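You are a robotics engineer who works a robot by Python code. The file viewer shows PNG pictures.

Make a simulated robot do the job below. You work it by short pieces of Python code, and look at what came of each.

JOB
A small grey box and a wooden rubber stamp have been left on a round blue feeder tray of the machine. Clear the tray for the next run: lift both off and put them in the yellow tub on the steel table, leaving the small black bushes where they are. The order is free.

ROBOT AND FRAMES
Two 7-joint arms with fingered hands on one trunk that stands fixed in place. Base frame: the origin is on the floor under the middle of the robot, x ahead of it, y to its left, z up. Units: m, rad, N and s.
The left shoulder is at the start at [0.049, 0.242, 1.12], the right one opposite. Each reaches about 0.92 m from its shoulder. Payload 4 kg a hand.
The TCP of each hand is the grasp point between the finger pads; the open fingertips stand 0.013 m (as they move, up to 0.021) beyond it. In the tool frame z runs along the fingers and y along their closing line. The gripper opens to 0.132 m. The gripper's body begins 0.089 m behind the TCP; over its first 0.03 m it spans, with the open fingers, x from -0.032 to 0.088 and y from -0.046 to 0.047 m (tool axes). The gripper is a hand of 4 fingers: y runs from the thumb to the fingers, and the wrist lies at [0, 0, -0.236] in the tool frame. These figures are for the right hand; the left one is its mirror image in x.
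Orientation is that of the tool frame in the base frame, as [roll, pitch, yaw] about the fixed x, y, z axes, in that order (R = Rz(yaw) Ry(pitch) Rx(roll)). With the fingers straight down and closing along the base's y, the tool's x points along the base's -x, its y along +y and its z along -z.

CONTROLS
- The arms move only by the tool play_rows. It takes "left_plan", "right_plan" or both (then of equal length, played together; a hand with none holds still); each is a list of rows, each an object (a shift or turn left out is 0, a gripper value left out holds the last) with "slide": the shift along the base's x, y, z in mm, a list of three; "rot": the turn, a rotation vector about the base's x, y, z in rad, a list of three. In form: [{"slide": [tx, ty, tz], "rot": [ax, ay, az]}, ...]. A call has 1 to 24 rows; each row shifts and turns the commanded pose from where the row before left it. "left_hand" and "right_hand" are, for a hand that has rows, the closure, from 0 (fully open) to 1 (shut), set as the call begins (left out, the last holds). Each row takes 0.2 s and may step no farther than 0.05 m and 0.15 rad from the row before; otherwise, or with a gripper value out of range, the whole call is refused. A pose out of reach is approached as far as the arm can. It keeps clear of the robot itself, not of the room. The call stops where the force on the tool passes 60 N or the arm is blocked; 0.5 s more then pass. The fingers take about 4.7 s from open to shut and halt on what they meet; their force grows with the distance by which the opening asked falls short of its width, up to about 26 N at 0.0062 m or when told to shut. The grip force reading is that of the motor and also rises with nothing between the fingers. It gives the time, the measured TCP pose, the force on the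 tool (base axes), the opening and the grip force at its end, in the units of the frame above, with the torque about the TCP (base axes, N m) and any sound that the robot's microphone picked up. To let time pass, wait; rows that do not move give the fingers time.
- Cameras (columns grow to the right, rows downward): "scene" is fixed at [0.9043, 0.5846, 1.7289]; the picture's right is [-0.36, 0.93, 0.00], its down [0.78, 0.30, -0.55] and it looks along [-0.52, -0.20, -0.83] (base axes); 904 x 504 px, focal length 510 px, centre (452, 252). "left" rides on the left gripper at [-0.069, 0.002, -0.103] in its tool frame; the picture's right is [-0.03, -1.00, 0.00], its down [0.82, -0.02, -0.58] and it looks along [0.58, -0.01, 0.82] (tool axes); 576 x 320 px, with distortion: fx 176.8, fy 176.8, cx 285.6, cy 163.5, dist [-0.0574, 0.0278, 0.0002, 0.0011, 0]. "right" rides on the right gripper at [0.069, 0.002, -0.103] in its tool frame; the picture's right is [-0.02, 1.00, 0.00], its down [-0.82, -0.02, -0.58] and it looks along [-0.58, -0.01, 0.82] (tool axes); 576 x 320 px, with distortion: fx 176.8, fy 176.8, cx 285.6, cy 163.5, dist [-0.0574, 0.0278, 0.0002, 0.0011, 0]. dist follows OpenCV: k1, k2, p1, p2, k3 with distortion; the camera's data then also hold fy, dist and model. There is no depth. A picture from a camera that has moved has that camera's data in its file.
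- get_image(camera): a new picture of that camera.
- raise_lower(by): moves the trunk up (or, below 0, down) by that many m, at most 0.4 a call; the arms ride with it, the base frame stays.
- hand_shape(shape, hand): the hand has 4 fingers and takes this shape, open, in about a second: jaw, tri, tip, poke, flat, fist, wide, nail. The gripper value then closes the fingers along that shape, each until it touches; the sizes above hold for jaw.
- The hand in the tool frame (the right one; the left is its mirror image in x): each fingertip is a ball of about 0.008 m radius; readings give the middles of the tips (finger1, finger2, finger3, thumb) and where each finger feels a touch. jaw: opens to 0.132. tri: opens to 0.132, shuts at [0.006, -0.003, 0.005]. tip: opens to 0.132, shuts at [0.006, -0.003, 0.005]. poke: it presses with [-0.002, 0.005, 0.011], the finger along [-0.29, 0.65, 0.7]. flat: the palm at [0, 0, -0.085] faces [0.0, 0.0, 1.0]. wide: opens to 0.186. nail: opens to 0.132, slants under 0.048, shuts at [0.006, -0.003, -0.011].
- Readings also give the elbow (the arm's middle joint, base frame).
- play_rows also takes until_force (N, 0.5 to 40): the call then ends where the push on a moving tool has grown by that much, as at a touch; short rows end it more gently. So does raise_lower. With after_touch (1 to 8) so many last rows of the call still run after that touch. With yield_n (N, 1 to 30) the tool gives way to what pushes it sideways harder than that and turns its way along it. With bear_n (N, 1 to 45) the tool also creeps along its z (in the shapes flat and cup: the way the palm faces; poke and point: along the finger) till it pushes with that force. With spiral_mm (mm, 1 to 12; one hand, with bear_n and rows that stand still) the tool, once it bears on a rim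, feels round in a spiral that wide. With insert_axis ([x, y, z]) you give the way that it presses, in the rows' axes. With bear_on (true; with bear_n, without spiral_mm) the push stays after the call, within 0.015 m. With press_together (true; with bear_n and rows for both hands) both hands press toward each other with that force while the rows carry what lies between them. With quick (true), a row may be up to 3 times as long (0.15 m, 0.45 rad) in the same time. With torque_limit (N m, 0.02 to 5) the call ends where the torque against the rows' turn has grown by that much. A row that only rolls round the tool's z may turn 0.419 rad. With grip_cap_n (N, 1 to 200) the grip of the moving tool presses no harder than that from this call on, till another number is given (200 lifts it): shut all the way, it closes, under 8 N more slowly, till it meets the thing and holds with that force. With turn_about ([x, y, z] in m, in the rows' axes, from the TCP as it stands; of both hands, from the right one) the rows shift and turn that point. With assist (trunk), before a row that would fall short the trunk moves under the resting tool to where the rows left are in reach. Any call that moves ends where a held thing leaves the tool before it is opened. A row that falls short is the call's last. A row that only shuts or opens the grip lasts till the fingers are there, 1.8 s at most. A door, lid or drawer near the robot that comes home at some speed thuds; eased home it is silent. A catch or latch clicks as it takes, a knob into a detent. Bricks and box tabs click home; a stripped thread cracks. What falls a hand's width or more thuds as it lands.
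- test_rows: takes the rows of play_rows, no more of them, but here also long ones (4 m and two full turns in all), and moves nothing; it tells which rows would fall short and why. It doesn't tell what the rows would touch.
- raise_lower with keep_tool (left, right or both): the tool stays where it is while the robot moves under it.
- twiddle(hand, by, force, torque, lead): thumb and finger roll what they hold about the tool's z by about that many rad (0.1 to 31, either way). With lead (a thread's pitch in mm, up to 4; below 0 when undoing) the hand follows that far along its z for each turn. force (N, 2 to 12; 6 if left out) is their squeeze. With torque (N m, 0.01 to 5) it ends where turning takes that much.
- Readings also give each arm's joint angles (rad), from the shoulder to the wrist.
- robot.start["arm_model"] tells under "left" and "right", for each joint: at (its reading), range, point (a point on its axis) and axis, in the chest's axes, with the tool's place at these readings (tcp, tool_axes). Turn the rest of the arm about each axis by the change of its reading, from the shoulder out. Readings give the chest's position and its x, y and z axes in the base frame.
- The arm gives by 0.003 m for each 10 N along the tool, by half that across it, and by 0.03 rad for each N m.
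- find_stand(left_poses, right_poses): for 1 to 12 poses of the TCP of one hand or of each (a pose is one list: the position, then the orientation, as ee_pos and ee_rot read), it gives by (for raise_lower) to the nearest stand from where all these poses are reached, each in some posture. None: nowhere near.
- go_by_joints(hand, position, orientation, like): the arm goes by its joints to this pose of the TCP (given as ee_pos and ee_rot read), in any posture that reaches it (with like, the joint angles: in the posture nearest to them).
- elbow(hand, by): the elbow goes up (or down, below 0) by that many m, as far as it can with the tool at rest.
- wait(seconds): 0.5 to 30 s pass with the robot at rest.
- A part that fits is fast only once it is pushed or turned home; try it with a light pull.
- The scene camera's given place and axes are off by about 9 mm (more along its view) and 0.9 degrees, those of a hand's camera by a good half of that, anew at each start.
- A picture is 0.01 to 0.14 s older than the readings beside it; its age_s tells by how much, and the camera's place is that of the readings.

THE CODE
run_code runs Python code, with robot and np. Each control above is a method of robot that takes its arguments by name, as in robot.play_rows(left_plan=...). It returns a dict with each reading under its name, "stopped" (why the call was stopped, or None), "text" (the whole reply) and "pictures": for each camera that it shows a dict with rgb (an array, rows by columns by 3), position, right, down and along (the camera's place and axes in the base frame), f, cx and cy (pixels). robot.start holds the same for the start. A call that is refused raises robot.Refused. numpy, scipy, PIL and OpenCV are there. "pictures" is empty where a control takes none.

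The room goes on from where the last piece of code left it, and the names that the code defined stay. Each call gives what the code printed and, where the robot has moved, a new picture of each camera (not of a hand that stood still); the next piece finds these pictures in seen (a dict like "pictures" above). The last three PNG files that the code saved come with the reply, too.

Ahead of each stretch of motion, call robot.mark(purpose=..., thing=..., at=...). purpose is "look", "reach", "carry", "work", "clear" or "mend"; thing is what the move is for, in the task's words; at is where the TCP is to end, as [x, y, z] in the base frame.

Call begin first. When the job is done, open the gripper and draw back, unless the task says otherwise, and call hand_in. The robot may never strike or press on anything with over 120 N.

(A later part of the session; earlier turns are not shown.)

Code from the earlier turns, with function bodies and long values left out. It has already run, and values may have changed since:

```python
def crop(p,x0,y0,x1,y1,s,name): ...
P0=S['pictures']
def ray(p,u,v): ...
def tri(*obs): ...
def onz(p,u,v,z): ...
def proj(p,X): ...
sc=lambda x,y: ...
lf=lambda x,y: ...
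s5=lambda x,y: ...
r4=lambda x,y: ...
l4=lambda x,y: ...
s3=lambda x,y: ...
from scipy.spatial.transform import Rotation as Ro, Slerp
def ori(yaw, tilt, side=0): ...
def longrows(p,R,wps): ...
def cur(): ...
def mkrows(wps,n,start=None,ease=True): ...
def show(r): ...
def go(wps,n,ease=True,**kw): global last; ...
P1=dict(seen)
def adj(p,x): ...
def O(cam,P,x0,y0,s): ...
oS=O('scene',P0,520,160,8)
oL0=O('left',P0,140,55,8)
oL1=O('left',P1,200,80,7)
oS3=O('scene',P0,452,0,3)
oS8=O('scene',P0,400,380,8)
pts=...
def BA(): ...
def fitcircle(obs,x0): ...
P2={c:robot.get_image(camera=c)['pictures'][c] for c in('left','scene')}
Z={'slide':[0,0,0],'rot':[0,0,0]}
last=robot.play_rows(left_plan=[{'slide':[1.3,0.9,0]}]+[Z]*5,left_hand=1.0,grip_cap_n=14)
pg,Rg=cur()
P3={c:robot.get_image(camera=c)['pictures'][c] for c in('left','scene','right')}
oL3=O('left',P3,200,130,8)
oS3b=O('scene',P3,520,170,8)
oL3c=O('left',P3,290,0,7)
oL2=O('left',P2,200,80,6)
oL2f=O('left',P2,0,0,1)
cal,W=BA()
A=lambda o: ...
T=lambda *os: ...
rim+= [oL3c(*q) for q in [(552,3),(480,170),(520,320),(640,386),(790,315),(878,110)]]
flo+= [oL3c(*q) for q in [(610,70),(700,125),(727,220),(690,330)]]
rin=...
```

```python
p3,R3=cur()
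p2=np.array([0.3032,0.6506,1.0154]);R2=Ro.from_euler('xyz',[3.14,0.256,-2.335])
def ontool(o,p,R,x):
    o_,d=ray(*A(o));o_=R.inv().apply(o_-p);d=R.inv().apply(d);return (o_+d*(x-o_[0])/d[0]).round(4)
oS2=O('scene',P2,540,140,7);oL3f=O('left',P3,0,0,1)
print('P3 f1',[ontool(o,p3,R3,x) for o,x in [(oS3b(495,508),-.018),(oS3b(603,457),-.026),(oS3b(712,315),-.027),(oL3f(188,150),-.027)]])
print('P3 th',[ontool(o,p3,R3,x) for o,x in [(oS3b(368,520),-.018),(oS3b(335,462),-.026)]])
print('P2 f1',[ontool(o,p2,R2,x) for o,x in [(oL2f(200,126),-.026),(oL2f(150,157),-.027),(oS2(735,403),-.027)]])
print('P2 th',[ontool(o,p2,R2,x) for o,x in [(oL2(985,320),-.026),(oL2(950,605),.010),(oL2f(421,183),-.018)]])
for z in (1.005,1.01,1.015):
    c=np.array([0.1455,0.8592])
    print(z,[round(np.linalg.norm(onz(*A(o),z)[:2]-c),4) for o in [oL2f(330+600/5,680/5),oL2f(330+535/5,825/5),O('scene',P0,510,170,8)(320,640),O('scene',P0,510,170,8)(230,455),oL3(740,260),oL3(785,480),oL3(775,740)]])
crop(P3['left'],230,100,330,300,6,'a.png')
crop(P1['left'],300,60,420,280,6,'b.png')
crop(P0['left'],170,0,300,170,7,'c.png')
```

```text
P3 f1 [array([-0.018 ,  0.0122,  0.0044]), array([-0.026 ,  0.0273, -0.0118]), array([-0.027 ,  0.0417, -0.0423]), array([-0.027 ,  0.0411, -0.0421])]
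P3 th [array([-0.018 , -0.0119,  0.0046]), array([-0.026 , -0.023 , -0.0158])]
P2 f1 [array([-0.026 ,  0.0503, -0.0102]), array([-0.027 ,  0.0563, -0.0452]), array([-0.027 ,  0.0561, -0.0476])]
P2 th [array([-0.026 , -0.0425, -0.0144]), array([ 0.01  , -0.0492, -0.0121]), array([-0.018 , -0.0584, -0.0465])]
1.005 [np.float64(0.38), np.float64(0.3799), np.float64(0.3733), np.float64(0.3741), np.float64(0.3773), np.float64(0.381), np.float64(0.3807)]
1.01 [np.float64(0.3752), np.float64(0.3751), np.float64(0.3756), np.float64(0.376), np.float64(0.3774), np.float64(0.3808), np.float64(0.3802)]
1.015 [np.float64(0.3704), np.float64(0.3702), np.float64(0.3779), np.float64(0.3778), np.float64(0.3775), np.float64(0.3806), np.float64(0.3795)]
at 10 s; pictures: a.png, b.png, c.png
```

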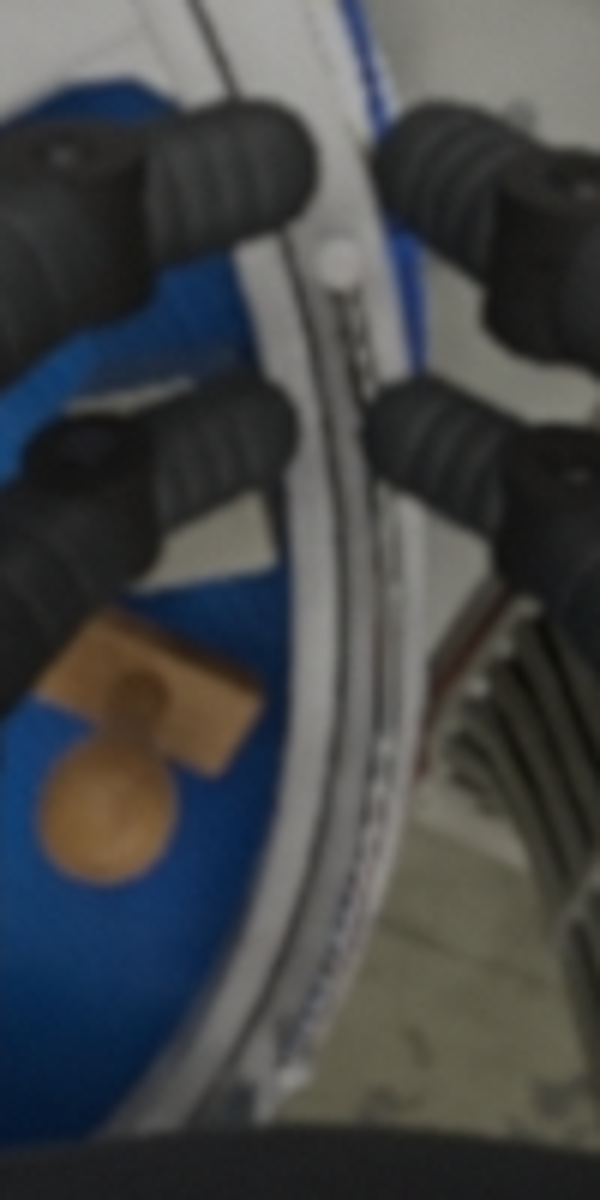

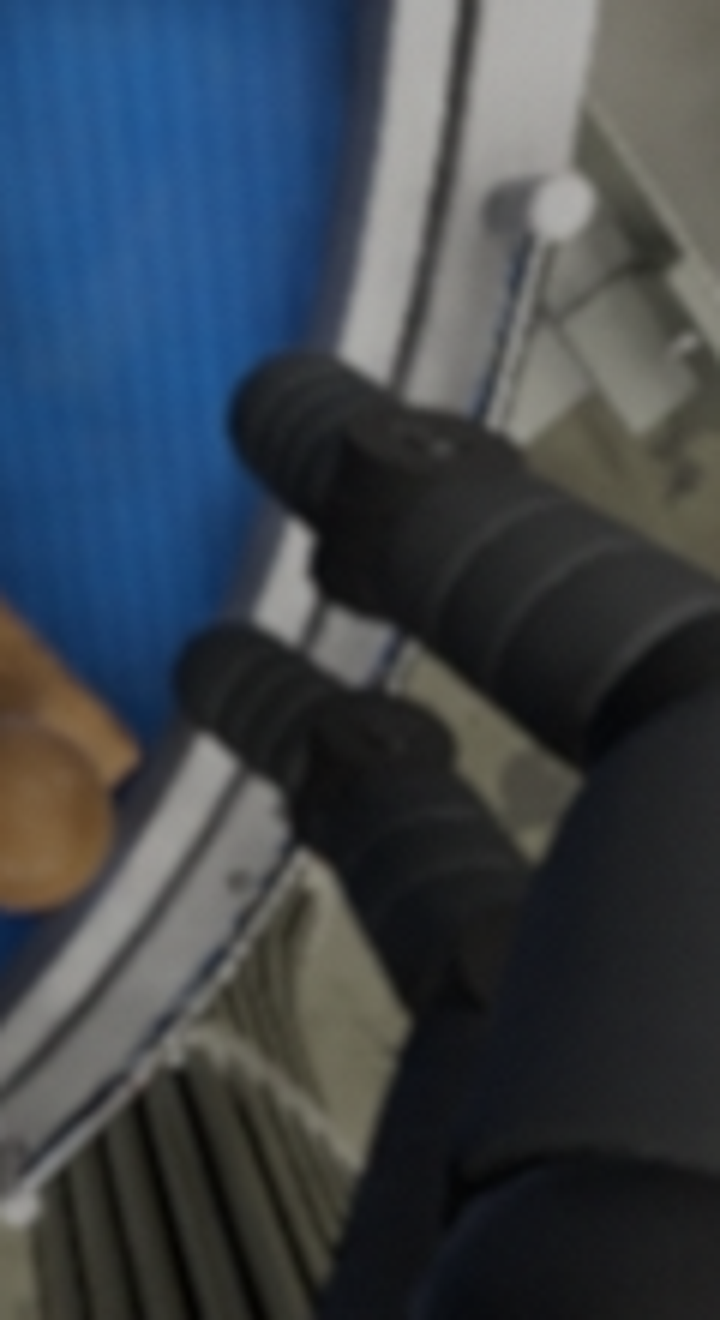

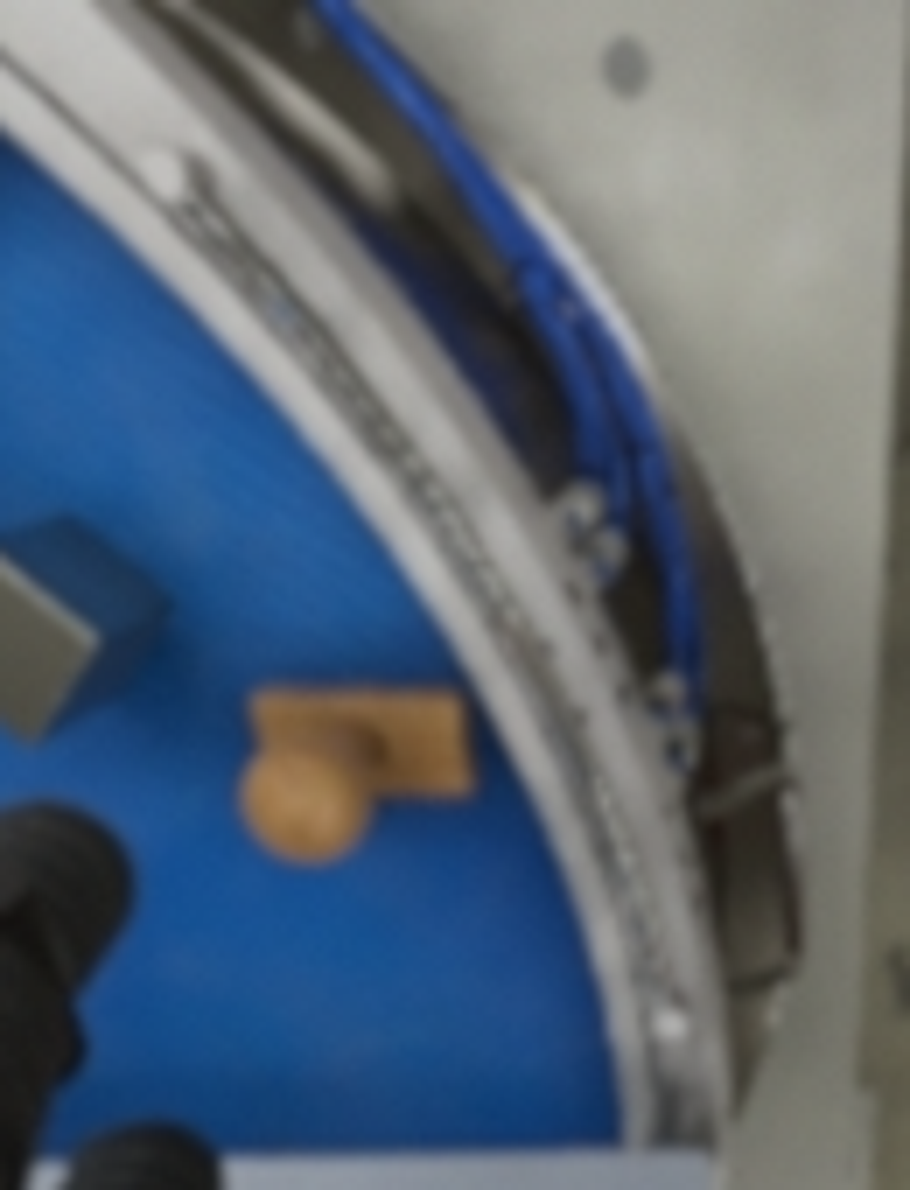

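```python
cmd=cur()
def go(wps,n,ease=True,**kw):
    global last,cmd
    last=robot.play_rows(left_plan=mkrows(wps,n,start=cmd,ease=ease),**kw);show(last)
    cmd=cur() if last['stopped'] else (np.array(wps[-1][0],float),wps[-1][1])
    return last
for t in (5,8,10,12):
    w=[([.27,.574,1.09],ori(0,t)),([.27,.574,1.036],ori(0,t)),([.27,.574,1.12],ori(0,t)),([.58,.5,1.1],ori(5,t)),([.66,.51,.92],ori(5,t)),([.667,.513,.828],ori(5,t))]
    print(t,robot.test_rows(left_plan=longrows(*cmd,w))['text'])
for z in (.88,.92,.96,1.0):
    print(z,[onz(*A(oS8(x,y)),z) for x,y in [(545,440),(475,660),(690,500),(835,340)]])
print([onz(adj(P0['scene'],cal['scene']),u,v,1.158) for u,v in [(536,347),(499,471),(701,404)]])
crop(P2['left'],260,180,370,300,8,'a.png')
print([((proj(adj(P2['left'],cal['left']),[W['knob'][0],W['knob'][1],z])+.5-[260,180])*8).round() for z in (.989,1.0,1.01,1.02,1.03,1.0373)])
```

```text
5 every row is in reach
left fingertips at the last pose, as now bent (base frame): [[0.685, 0.525, 0.825], [0.649, 0.523, 0.822], [0.651, 0.501, 0.822], [0.688, 0.504, 0.825]]
8 every row is in reach
left fingertips at the last pose, as now bent (base frame): [[0.685, 0.525, 0.826], [0.65, 0.523, 0.821], [0.652, 0.501, 0.821], [0.688, 0.504, 0.826]]
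10 every row is in reach
left fingertips at the last pose, as now bent (base frame): [[0.685, 0.525, 0.827], [0.65, 0.523, 0.821], [0.652, 0.501, 0.821], [0.688, 0.504, 0.827]]
12 every row is in reach
left fingertips at the last pose, as now bent (base frame): [[0.685, 0.525, 0.828], [0.65, 0.523, 0.82], [0.652, 0.501, 0.82], [0.688, 0.504, 0.828]]
0.88 [array([0.6997, 0.546 , 0.88  ]), array([0.7441, 0.5475, 0.88  ]), array([0.7002, 0.5772, 0.88  ]), array([0.6595, 0.5947, 0.88  ])]
0.92 [array([0.7093, 0.5477, 0.92  ]), array([0.7516, 0.5492, 0.92  ]), array([0.7097, 0.5775, 0.92  ]), array([0.671 , 0.5942, 0.92  ])]
0.96 [array([0.719 , 0.5494, 0.96  ]), array([0.7592, 0.5508, 0.96  ]), array([0.7193, 0.5777, 0.96  ]), array([0.6825, 0.5936, 0.96  ])]
1.0 [array([0.7286, 0.5512, 1.    ]), array([0.7667, 0.5525, 1.    ]), array([0.7289, 0.578 , 1.    ]), array([0.694, 0.593, 1.   ])]
[array([0.6409, 0.5998, 1.158 ]), array([0.7895, 0.6015, 1.158 ]), array([0.639 , 0.7936, 1.158 ])]
[array([429., 355.]), array([442., 416.]), array([455., 479.]), array([470., 549.]), array([486., 629.]), array([500., 694.])]
at 10 s; pictures: scene, a.png
```

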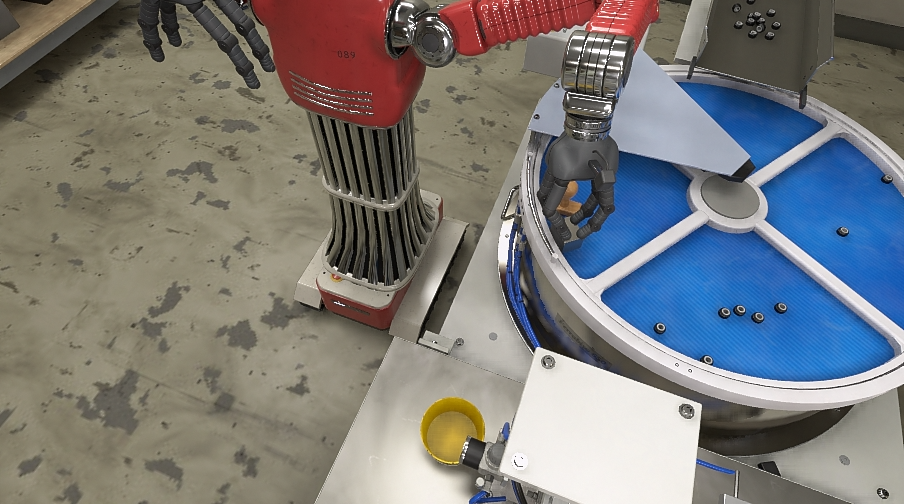

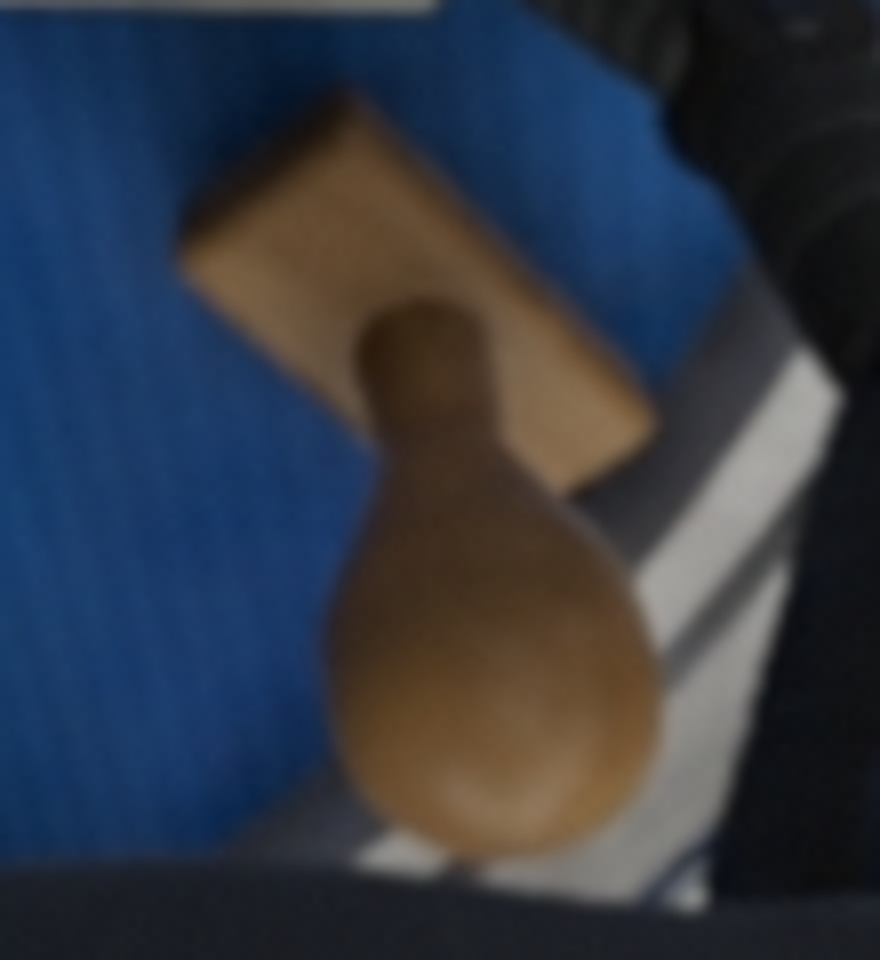

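```python
Rs=ori(0,8)
gs=np.array([W['knob'][0],W['knob'][1],1.0245])-0.005*Rs.apply([0,0,1])
robot.mark(purpose='reach',thing='wooden rubber stamp',at=gs.tolist())
go([([.31,.577,1.105],ori(5,9)),(gs+[0.002,0,.04],Rs),(gs,Rs)],13,left_hand=0.6)
P4={c:robot.get_image(camera=c)['pictures'][c] for c in('left','scene')}
crop(P4['left'],200,0,380,230,5,'a.png')
crop(P4['scene'],520,150,640,280,8,'b.png')
print([((proj(adj(P4['left'],cal['left']),W[k])+.5-[200,0])*5).round() for k in('knob','s1','s2')])
```

```text
time_s: 12.9
left_ee_pos: [0.2709, 0.5744, 1.0291]
left_ee_rot: [-3.138, 0.139, -3.141]
left_ft_force: [-0.1, -0.4, 0.1]
left_ft_torque: [0.01, 0.02, -0.04]
left_width: 0.0526
left_gripper_force: 0.1
left_shape: jaw
left_fingertips: [[-0.0183, 0.0335, 0.0053], [0.0173, 0.0341, 0.0045], [0.0172, -0.0334, 0.0056], [-0.0184, -0.0349, 0.0052]]
left_joint angles: [1.098, 2.166, -0.834, 2.039, -1.183, 1.487, -1.566]
left_elbow: [-0.0881, 0.5489, 1.2354]
left joints allow a turn about the tool's z of: [1.396, -4.887]
trunk travel left (down, up): [-0.347, 0.408]
chest position: [0.0306, 0.0, 1.1202]
chest axes: [[0.9936, 0.0, -0.1131], [0.0, 1.0, -0.0002], [0.1131, 0.0002, 0.9936]]
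stopped None
[array([431., 794.]), array([607., 607.]), array([260., 598.])]
at 13 s; pictures: scene, left, a.png, b.png
```

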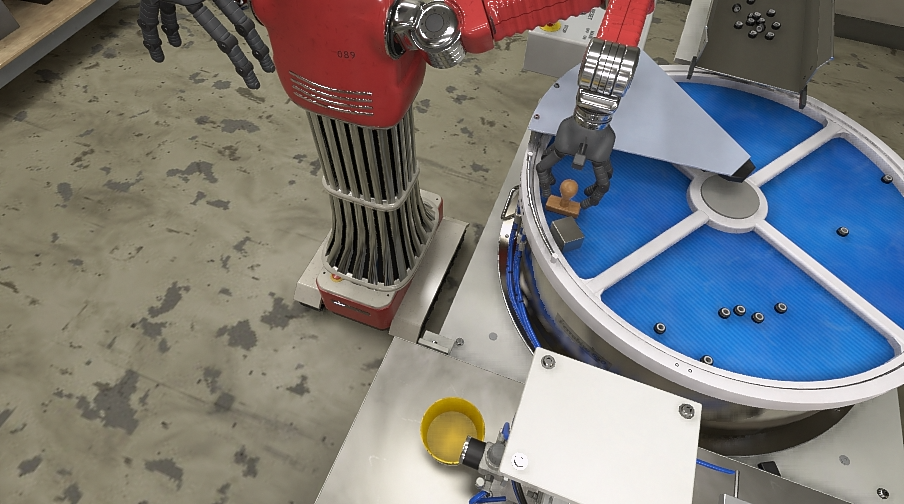

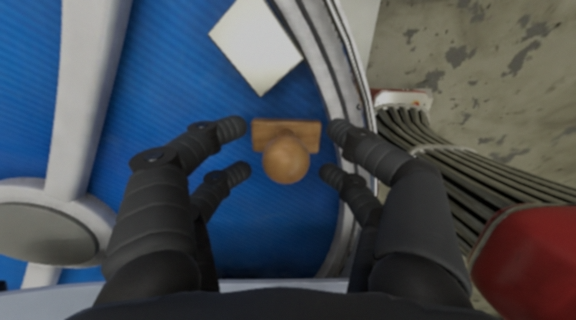

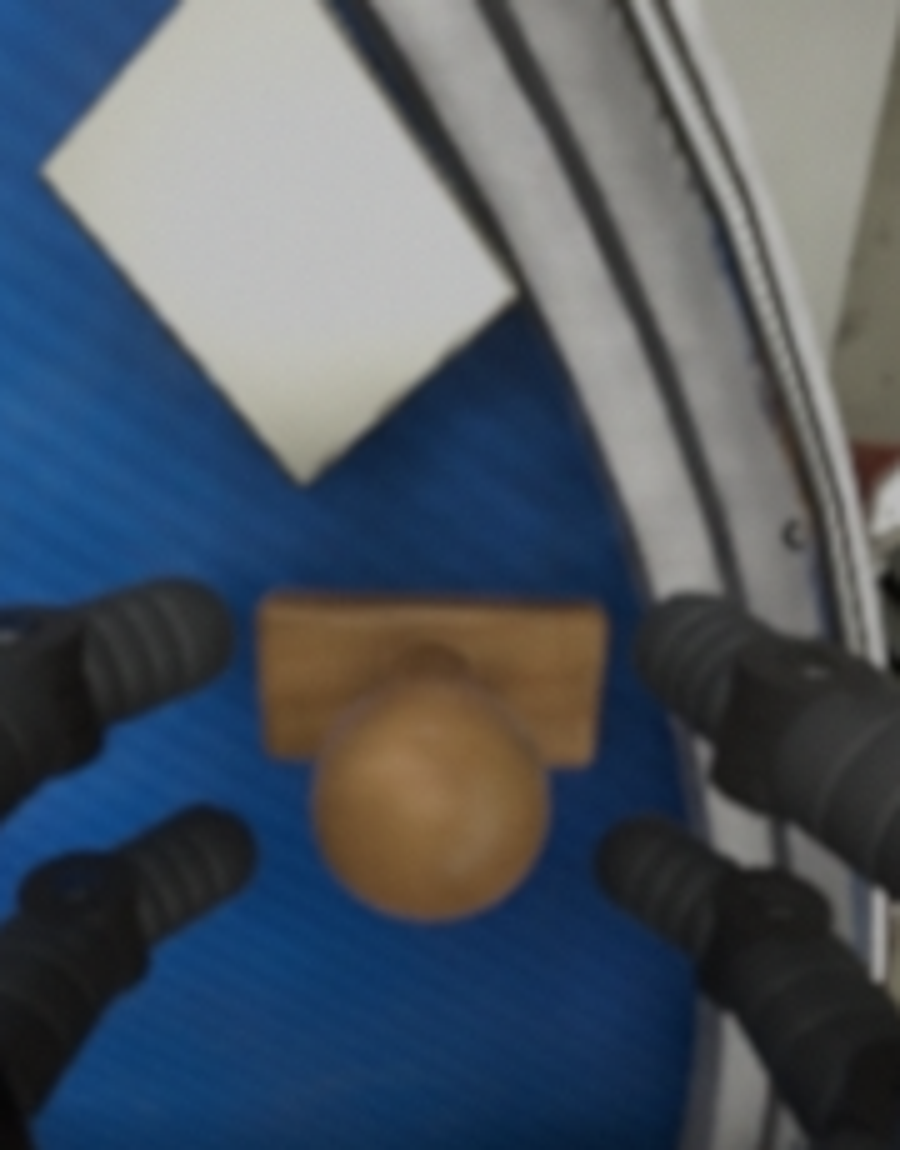

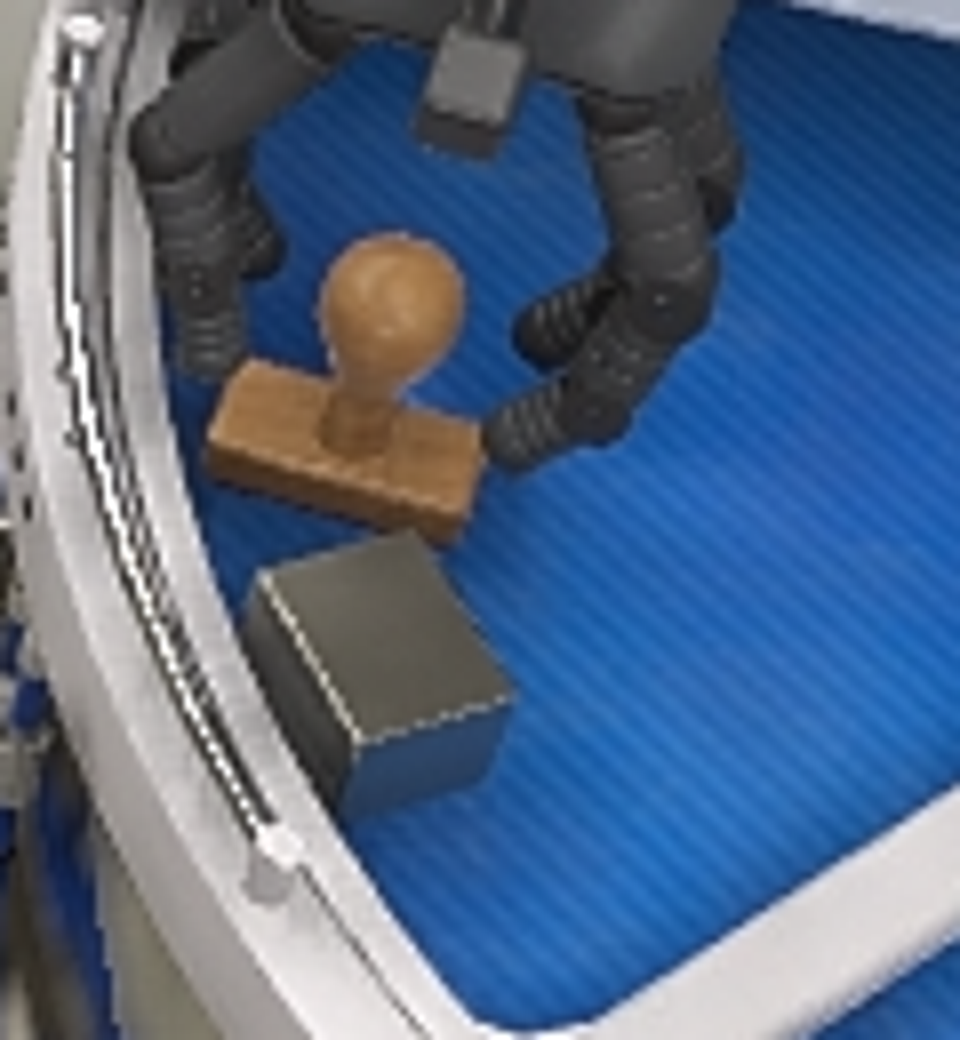

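```python
p4,R4=cur()
last=robot.play_rows(left_plan=[{'slide':[-1.3,0,0]}]*2+[Z]*8,left_hand=1.0,grip_cap_n=8);show(last)
cmd=(cmd[0]+[-.0026,0,0],cmd[1])
P5={c:robot.get_image(camera=c)['pictures'][c] for c in('left','scene')}
crop(P5['left'],200,80,380,230,5,'a.png')
crop(P5['scene'],520,150,640,280,8,'b.png')
```

```text
time_s: 15.3
left_ee_pos: [0.2672, 0.5746, 1.0301]
left_ee_rot: [-3.14, 0.139, -3.141]
left_ft_force: [0.8, 0.8, 0.5]
left_mean force: [-0.05, -0.04, 0.0]
left_ft_torque: [0.01, 0.0, 0.0]
left_width: 0.0001
left_gripper_force: 8.0
left_shape: jaw
left_fingertips: [[-0.0182, 0.0081, 0.0052], [0.0186, 0.0073, 0.0053], [0.018, -0.0056, 0.0053], [-0.0176, -0.004, 0.0048]]
left_joint angles: [1.103, 2.173, -0.84, 2.044, -1.18, 1.485, -1.569]
left_elbow: [-0.091, 0.5466, 1.2353]
left joints allow a turn about the tool's z of: [1.396, -4.887]
trunk travel left (down, up): [-0.347, 0.408]
chest position: [0.0306, -0.0001, 1.1202]
chest axes: [[0.9936, 0.0, -0.1131], [0.0, 1.0, -0.0001], [0.1131, 0.0001, 0.9936]]
stopped None
at 15 s; pictures: scene, left, a.png, b.png
```

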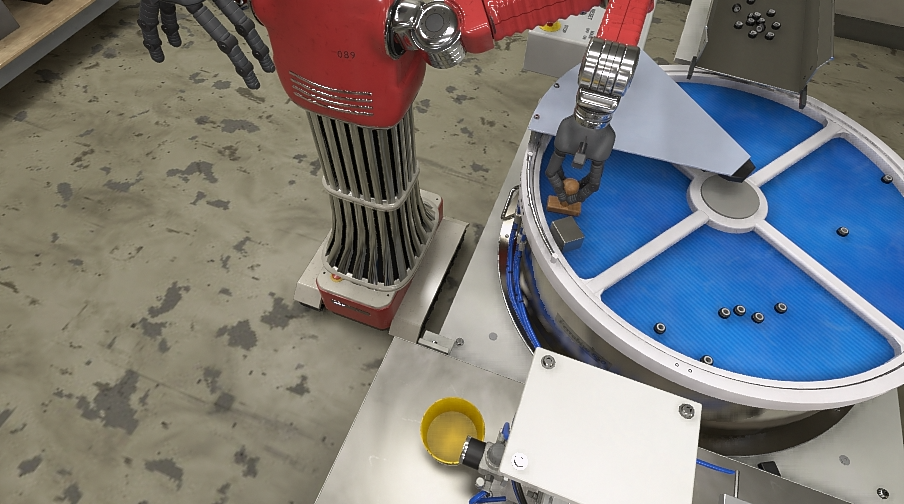

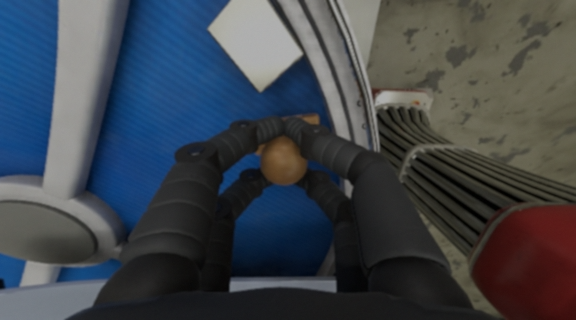

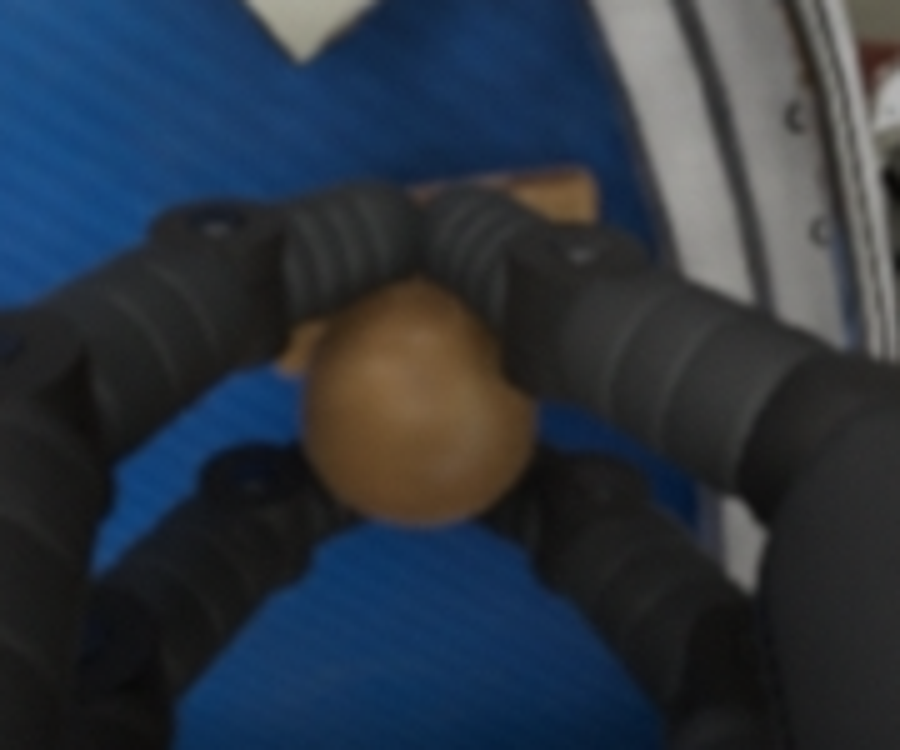

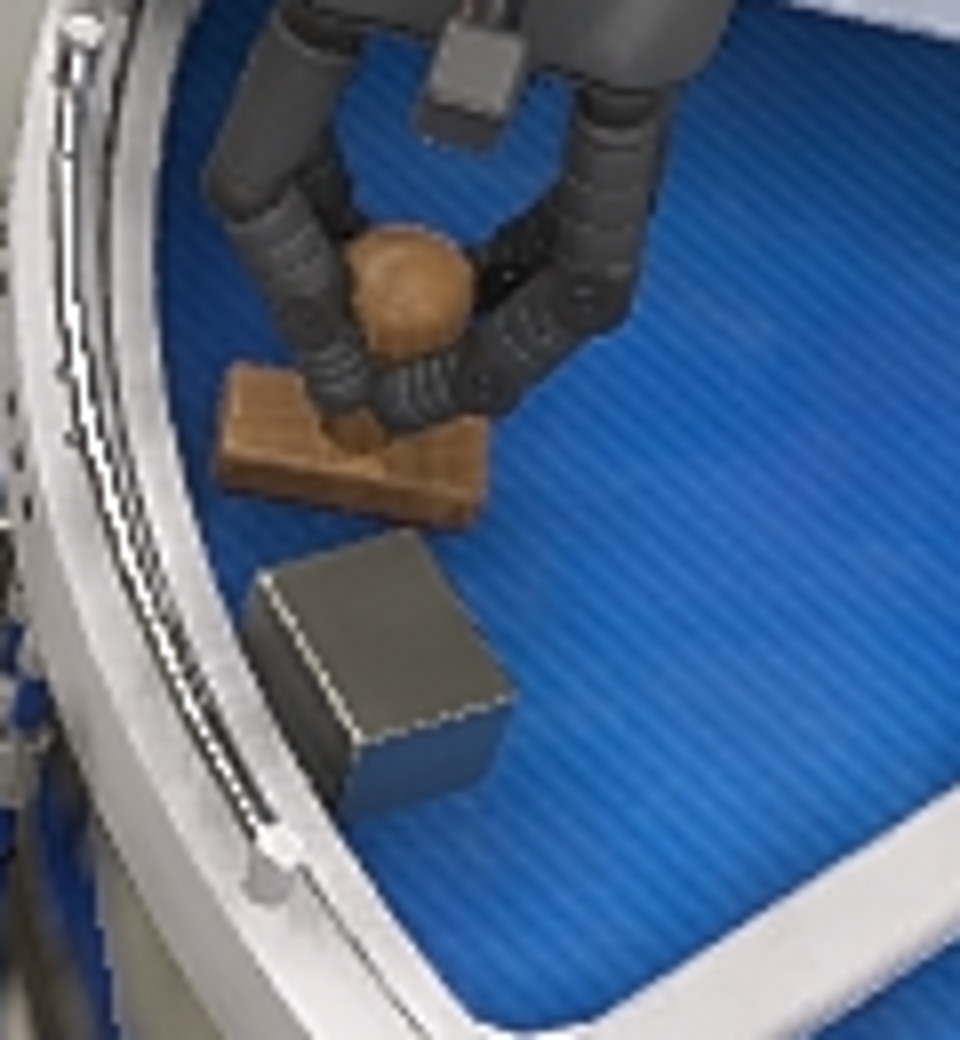

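```python
robot.mark(purpose='carry',thing='wooden rubber stamp',at=[.668,.514,.828])
go([(cmd[0]+[0,0,.055],Rs)],6)
P6={c:robot.get_image(camera=c)['pictures'][c] for c in('left','scene')}
crop(P6['left'],200,80,380,230,5,'a.png')
crop(P6['scene'],520,130,640,260,8,'b.png')
```

```text
time_s: 16.9
left_ee_pos: [0.2678, 0.5736, 1.0855]
left_ee_rot: [-3.138, 0.139, -3.141]
left_ft_force: [0.5, -0.6, 0.0]
left_ft_torque: [0.0, -0.01, 0.0]
left_width: 0.0001
left_gripper_force: 8.2
left_shape: jaw
left_fingertips: [[-0.0182, 0.0081, 0.0052], [0.0186, 0.0073, 0.0053], [0.0173, -0.0059, 0.0036], [-0.0181, -0.0032, 0.0053]]
left_joint angles: [1.058, 2.162, -0.661, 1.962, -1.112, 1.623, -1.571]
left_elbow: [-0.086, 0.548, 1.2474]
left joints allow a turn about the tool's z of: [1.571, -4.887]
trunk travel left (down, up): [-0.347, 0.408]
chest position: [0.0306, -0.0001, 1.1202]
chest axes: [[0.9936, 0.0, -0.1131], [0.0, 1.0, -0.0001], [0.1131, 0.0001, 0.9936]]
stopped None
at 17 s; pictures: scene, left, a.png, b.png
```

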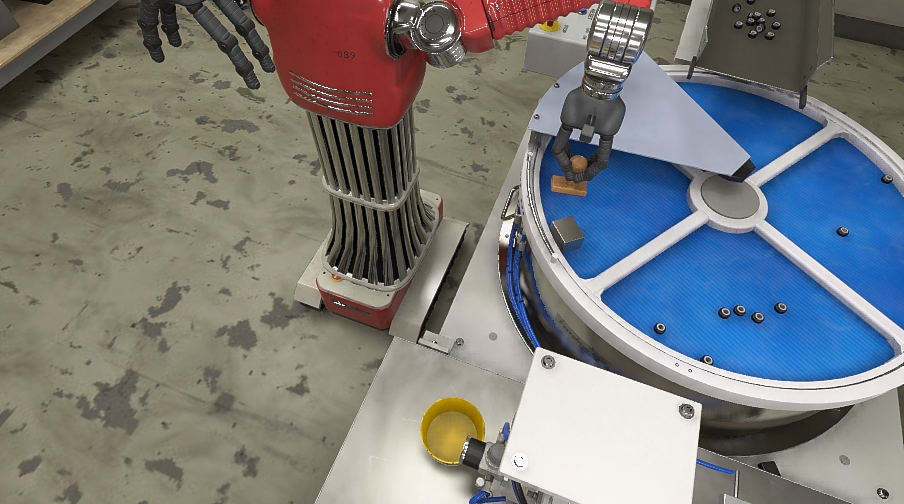

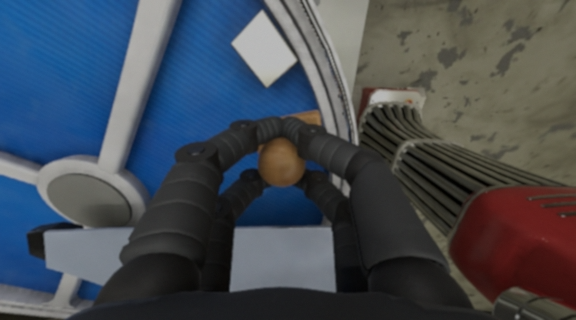

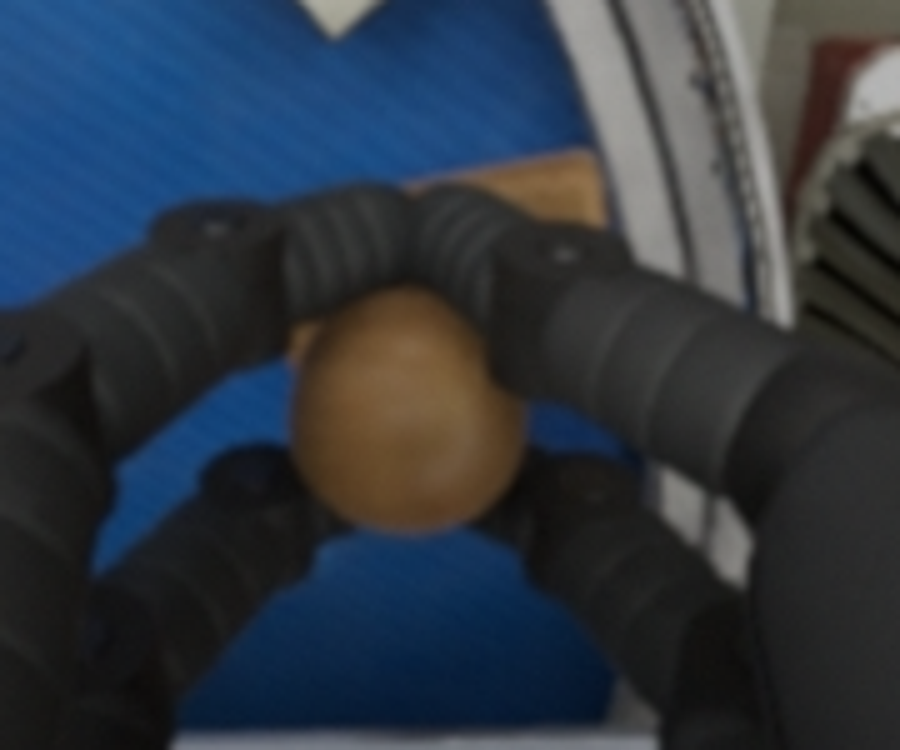

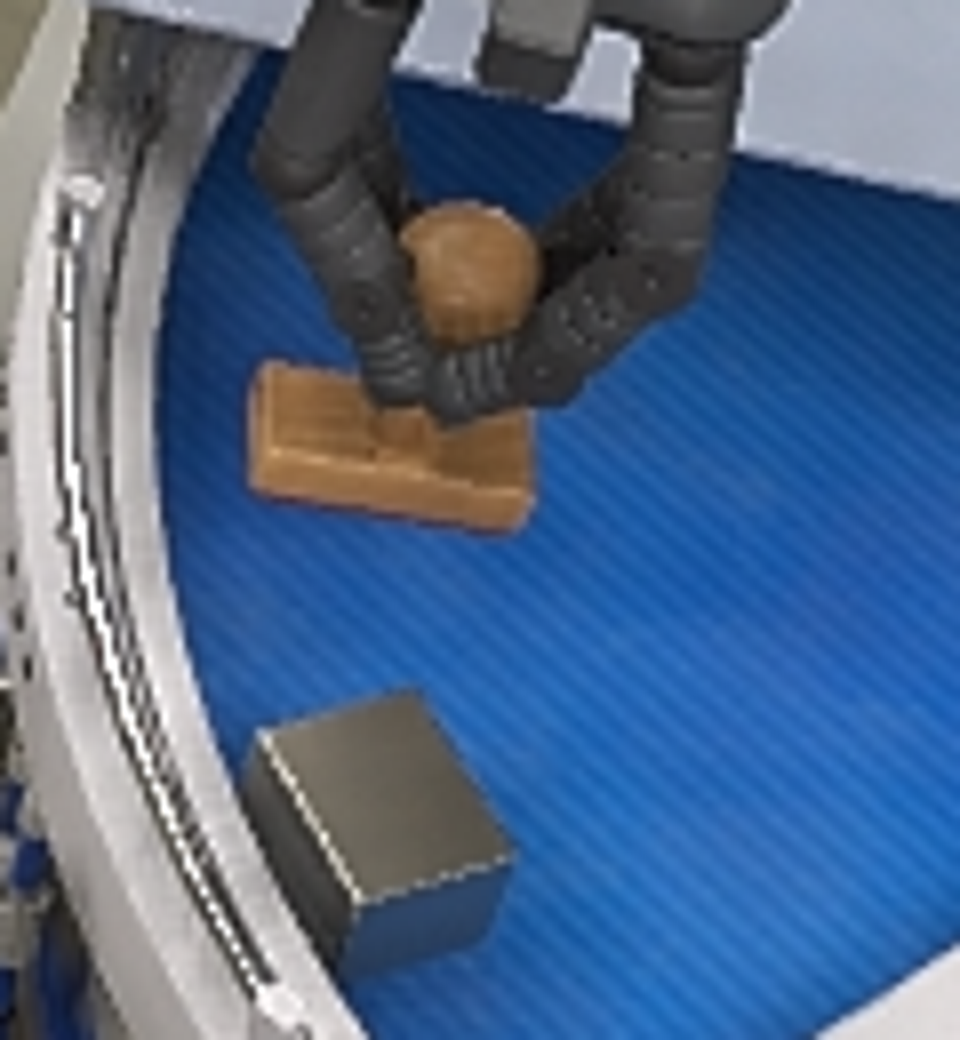

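```python
go([([.36,.555,1.105],ori(2,8)),([.56,.51,1.06],ori(4,8)),([.645,.508,.97],ori(4,8)),([.66,.509,.905],ori(4,8))],20)
P7={c:robot.get_image(camera=c)['pictures'][c] for c in('left','scene','right')}
crop(P7['left'],160,40,400,240,5,'a.png')
crop(P7['scene'],390,340,550,504,7,'b.png')
crop(P7['right'],360,80,576,280,5,'c.png')
```

```text
time_s: 21.3
left_ee_pos: [0.6609, 0.5103, 0.9052]
left_ee_rot: [3.138, 0.141, -3.076]
left_ft_force: [-0.3, -0.6, 0.8]
left_ft_torque: [0.04, 0.02, -0.01]
left_width: 0.0001
left_gripper_force: 7.8
left_shape: jaw
left_fingertips: [[-0.0182, 0.0081, 0.0052], [0.0186, 0.0073, 0.0053], [0.0173, -0.0059, 0.0036], [-0.0181, -0.0032, 0.0053]]
left_joint angles: [-0.995, 2.445, 0.518, 0.93, -0.815, 1.122, -1.588]
left_elbow: [0.3126, 0.458, 1.2202]
left joints allow a turn about the tool's z of: [1.396, -4.712]
trunk travel left (down, up): [-0.347, 0.408]
chest position: [0.0311, 0.001, 1.1194]
chest axes: [[0.9935, 0.0001, -0.1141], [-0.0001, 1.0, -0.0001], [0.1141, 0.0001, 0.9935]]
stopped None
at 21 s; pictures: scene, left, a.png, b.png, c.png
```

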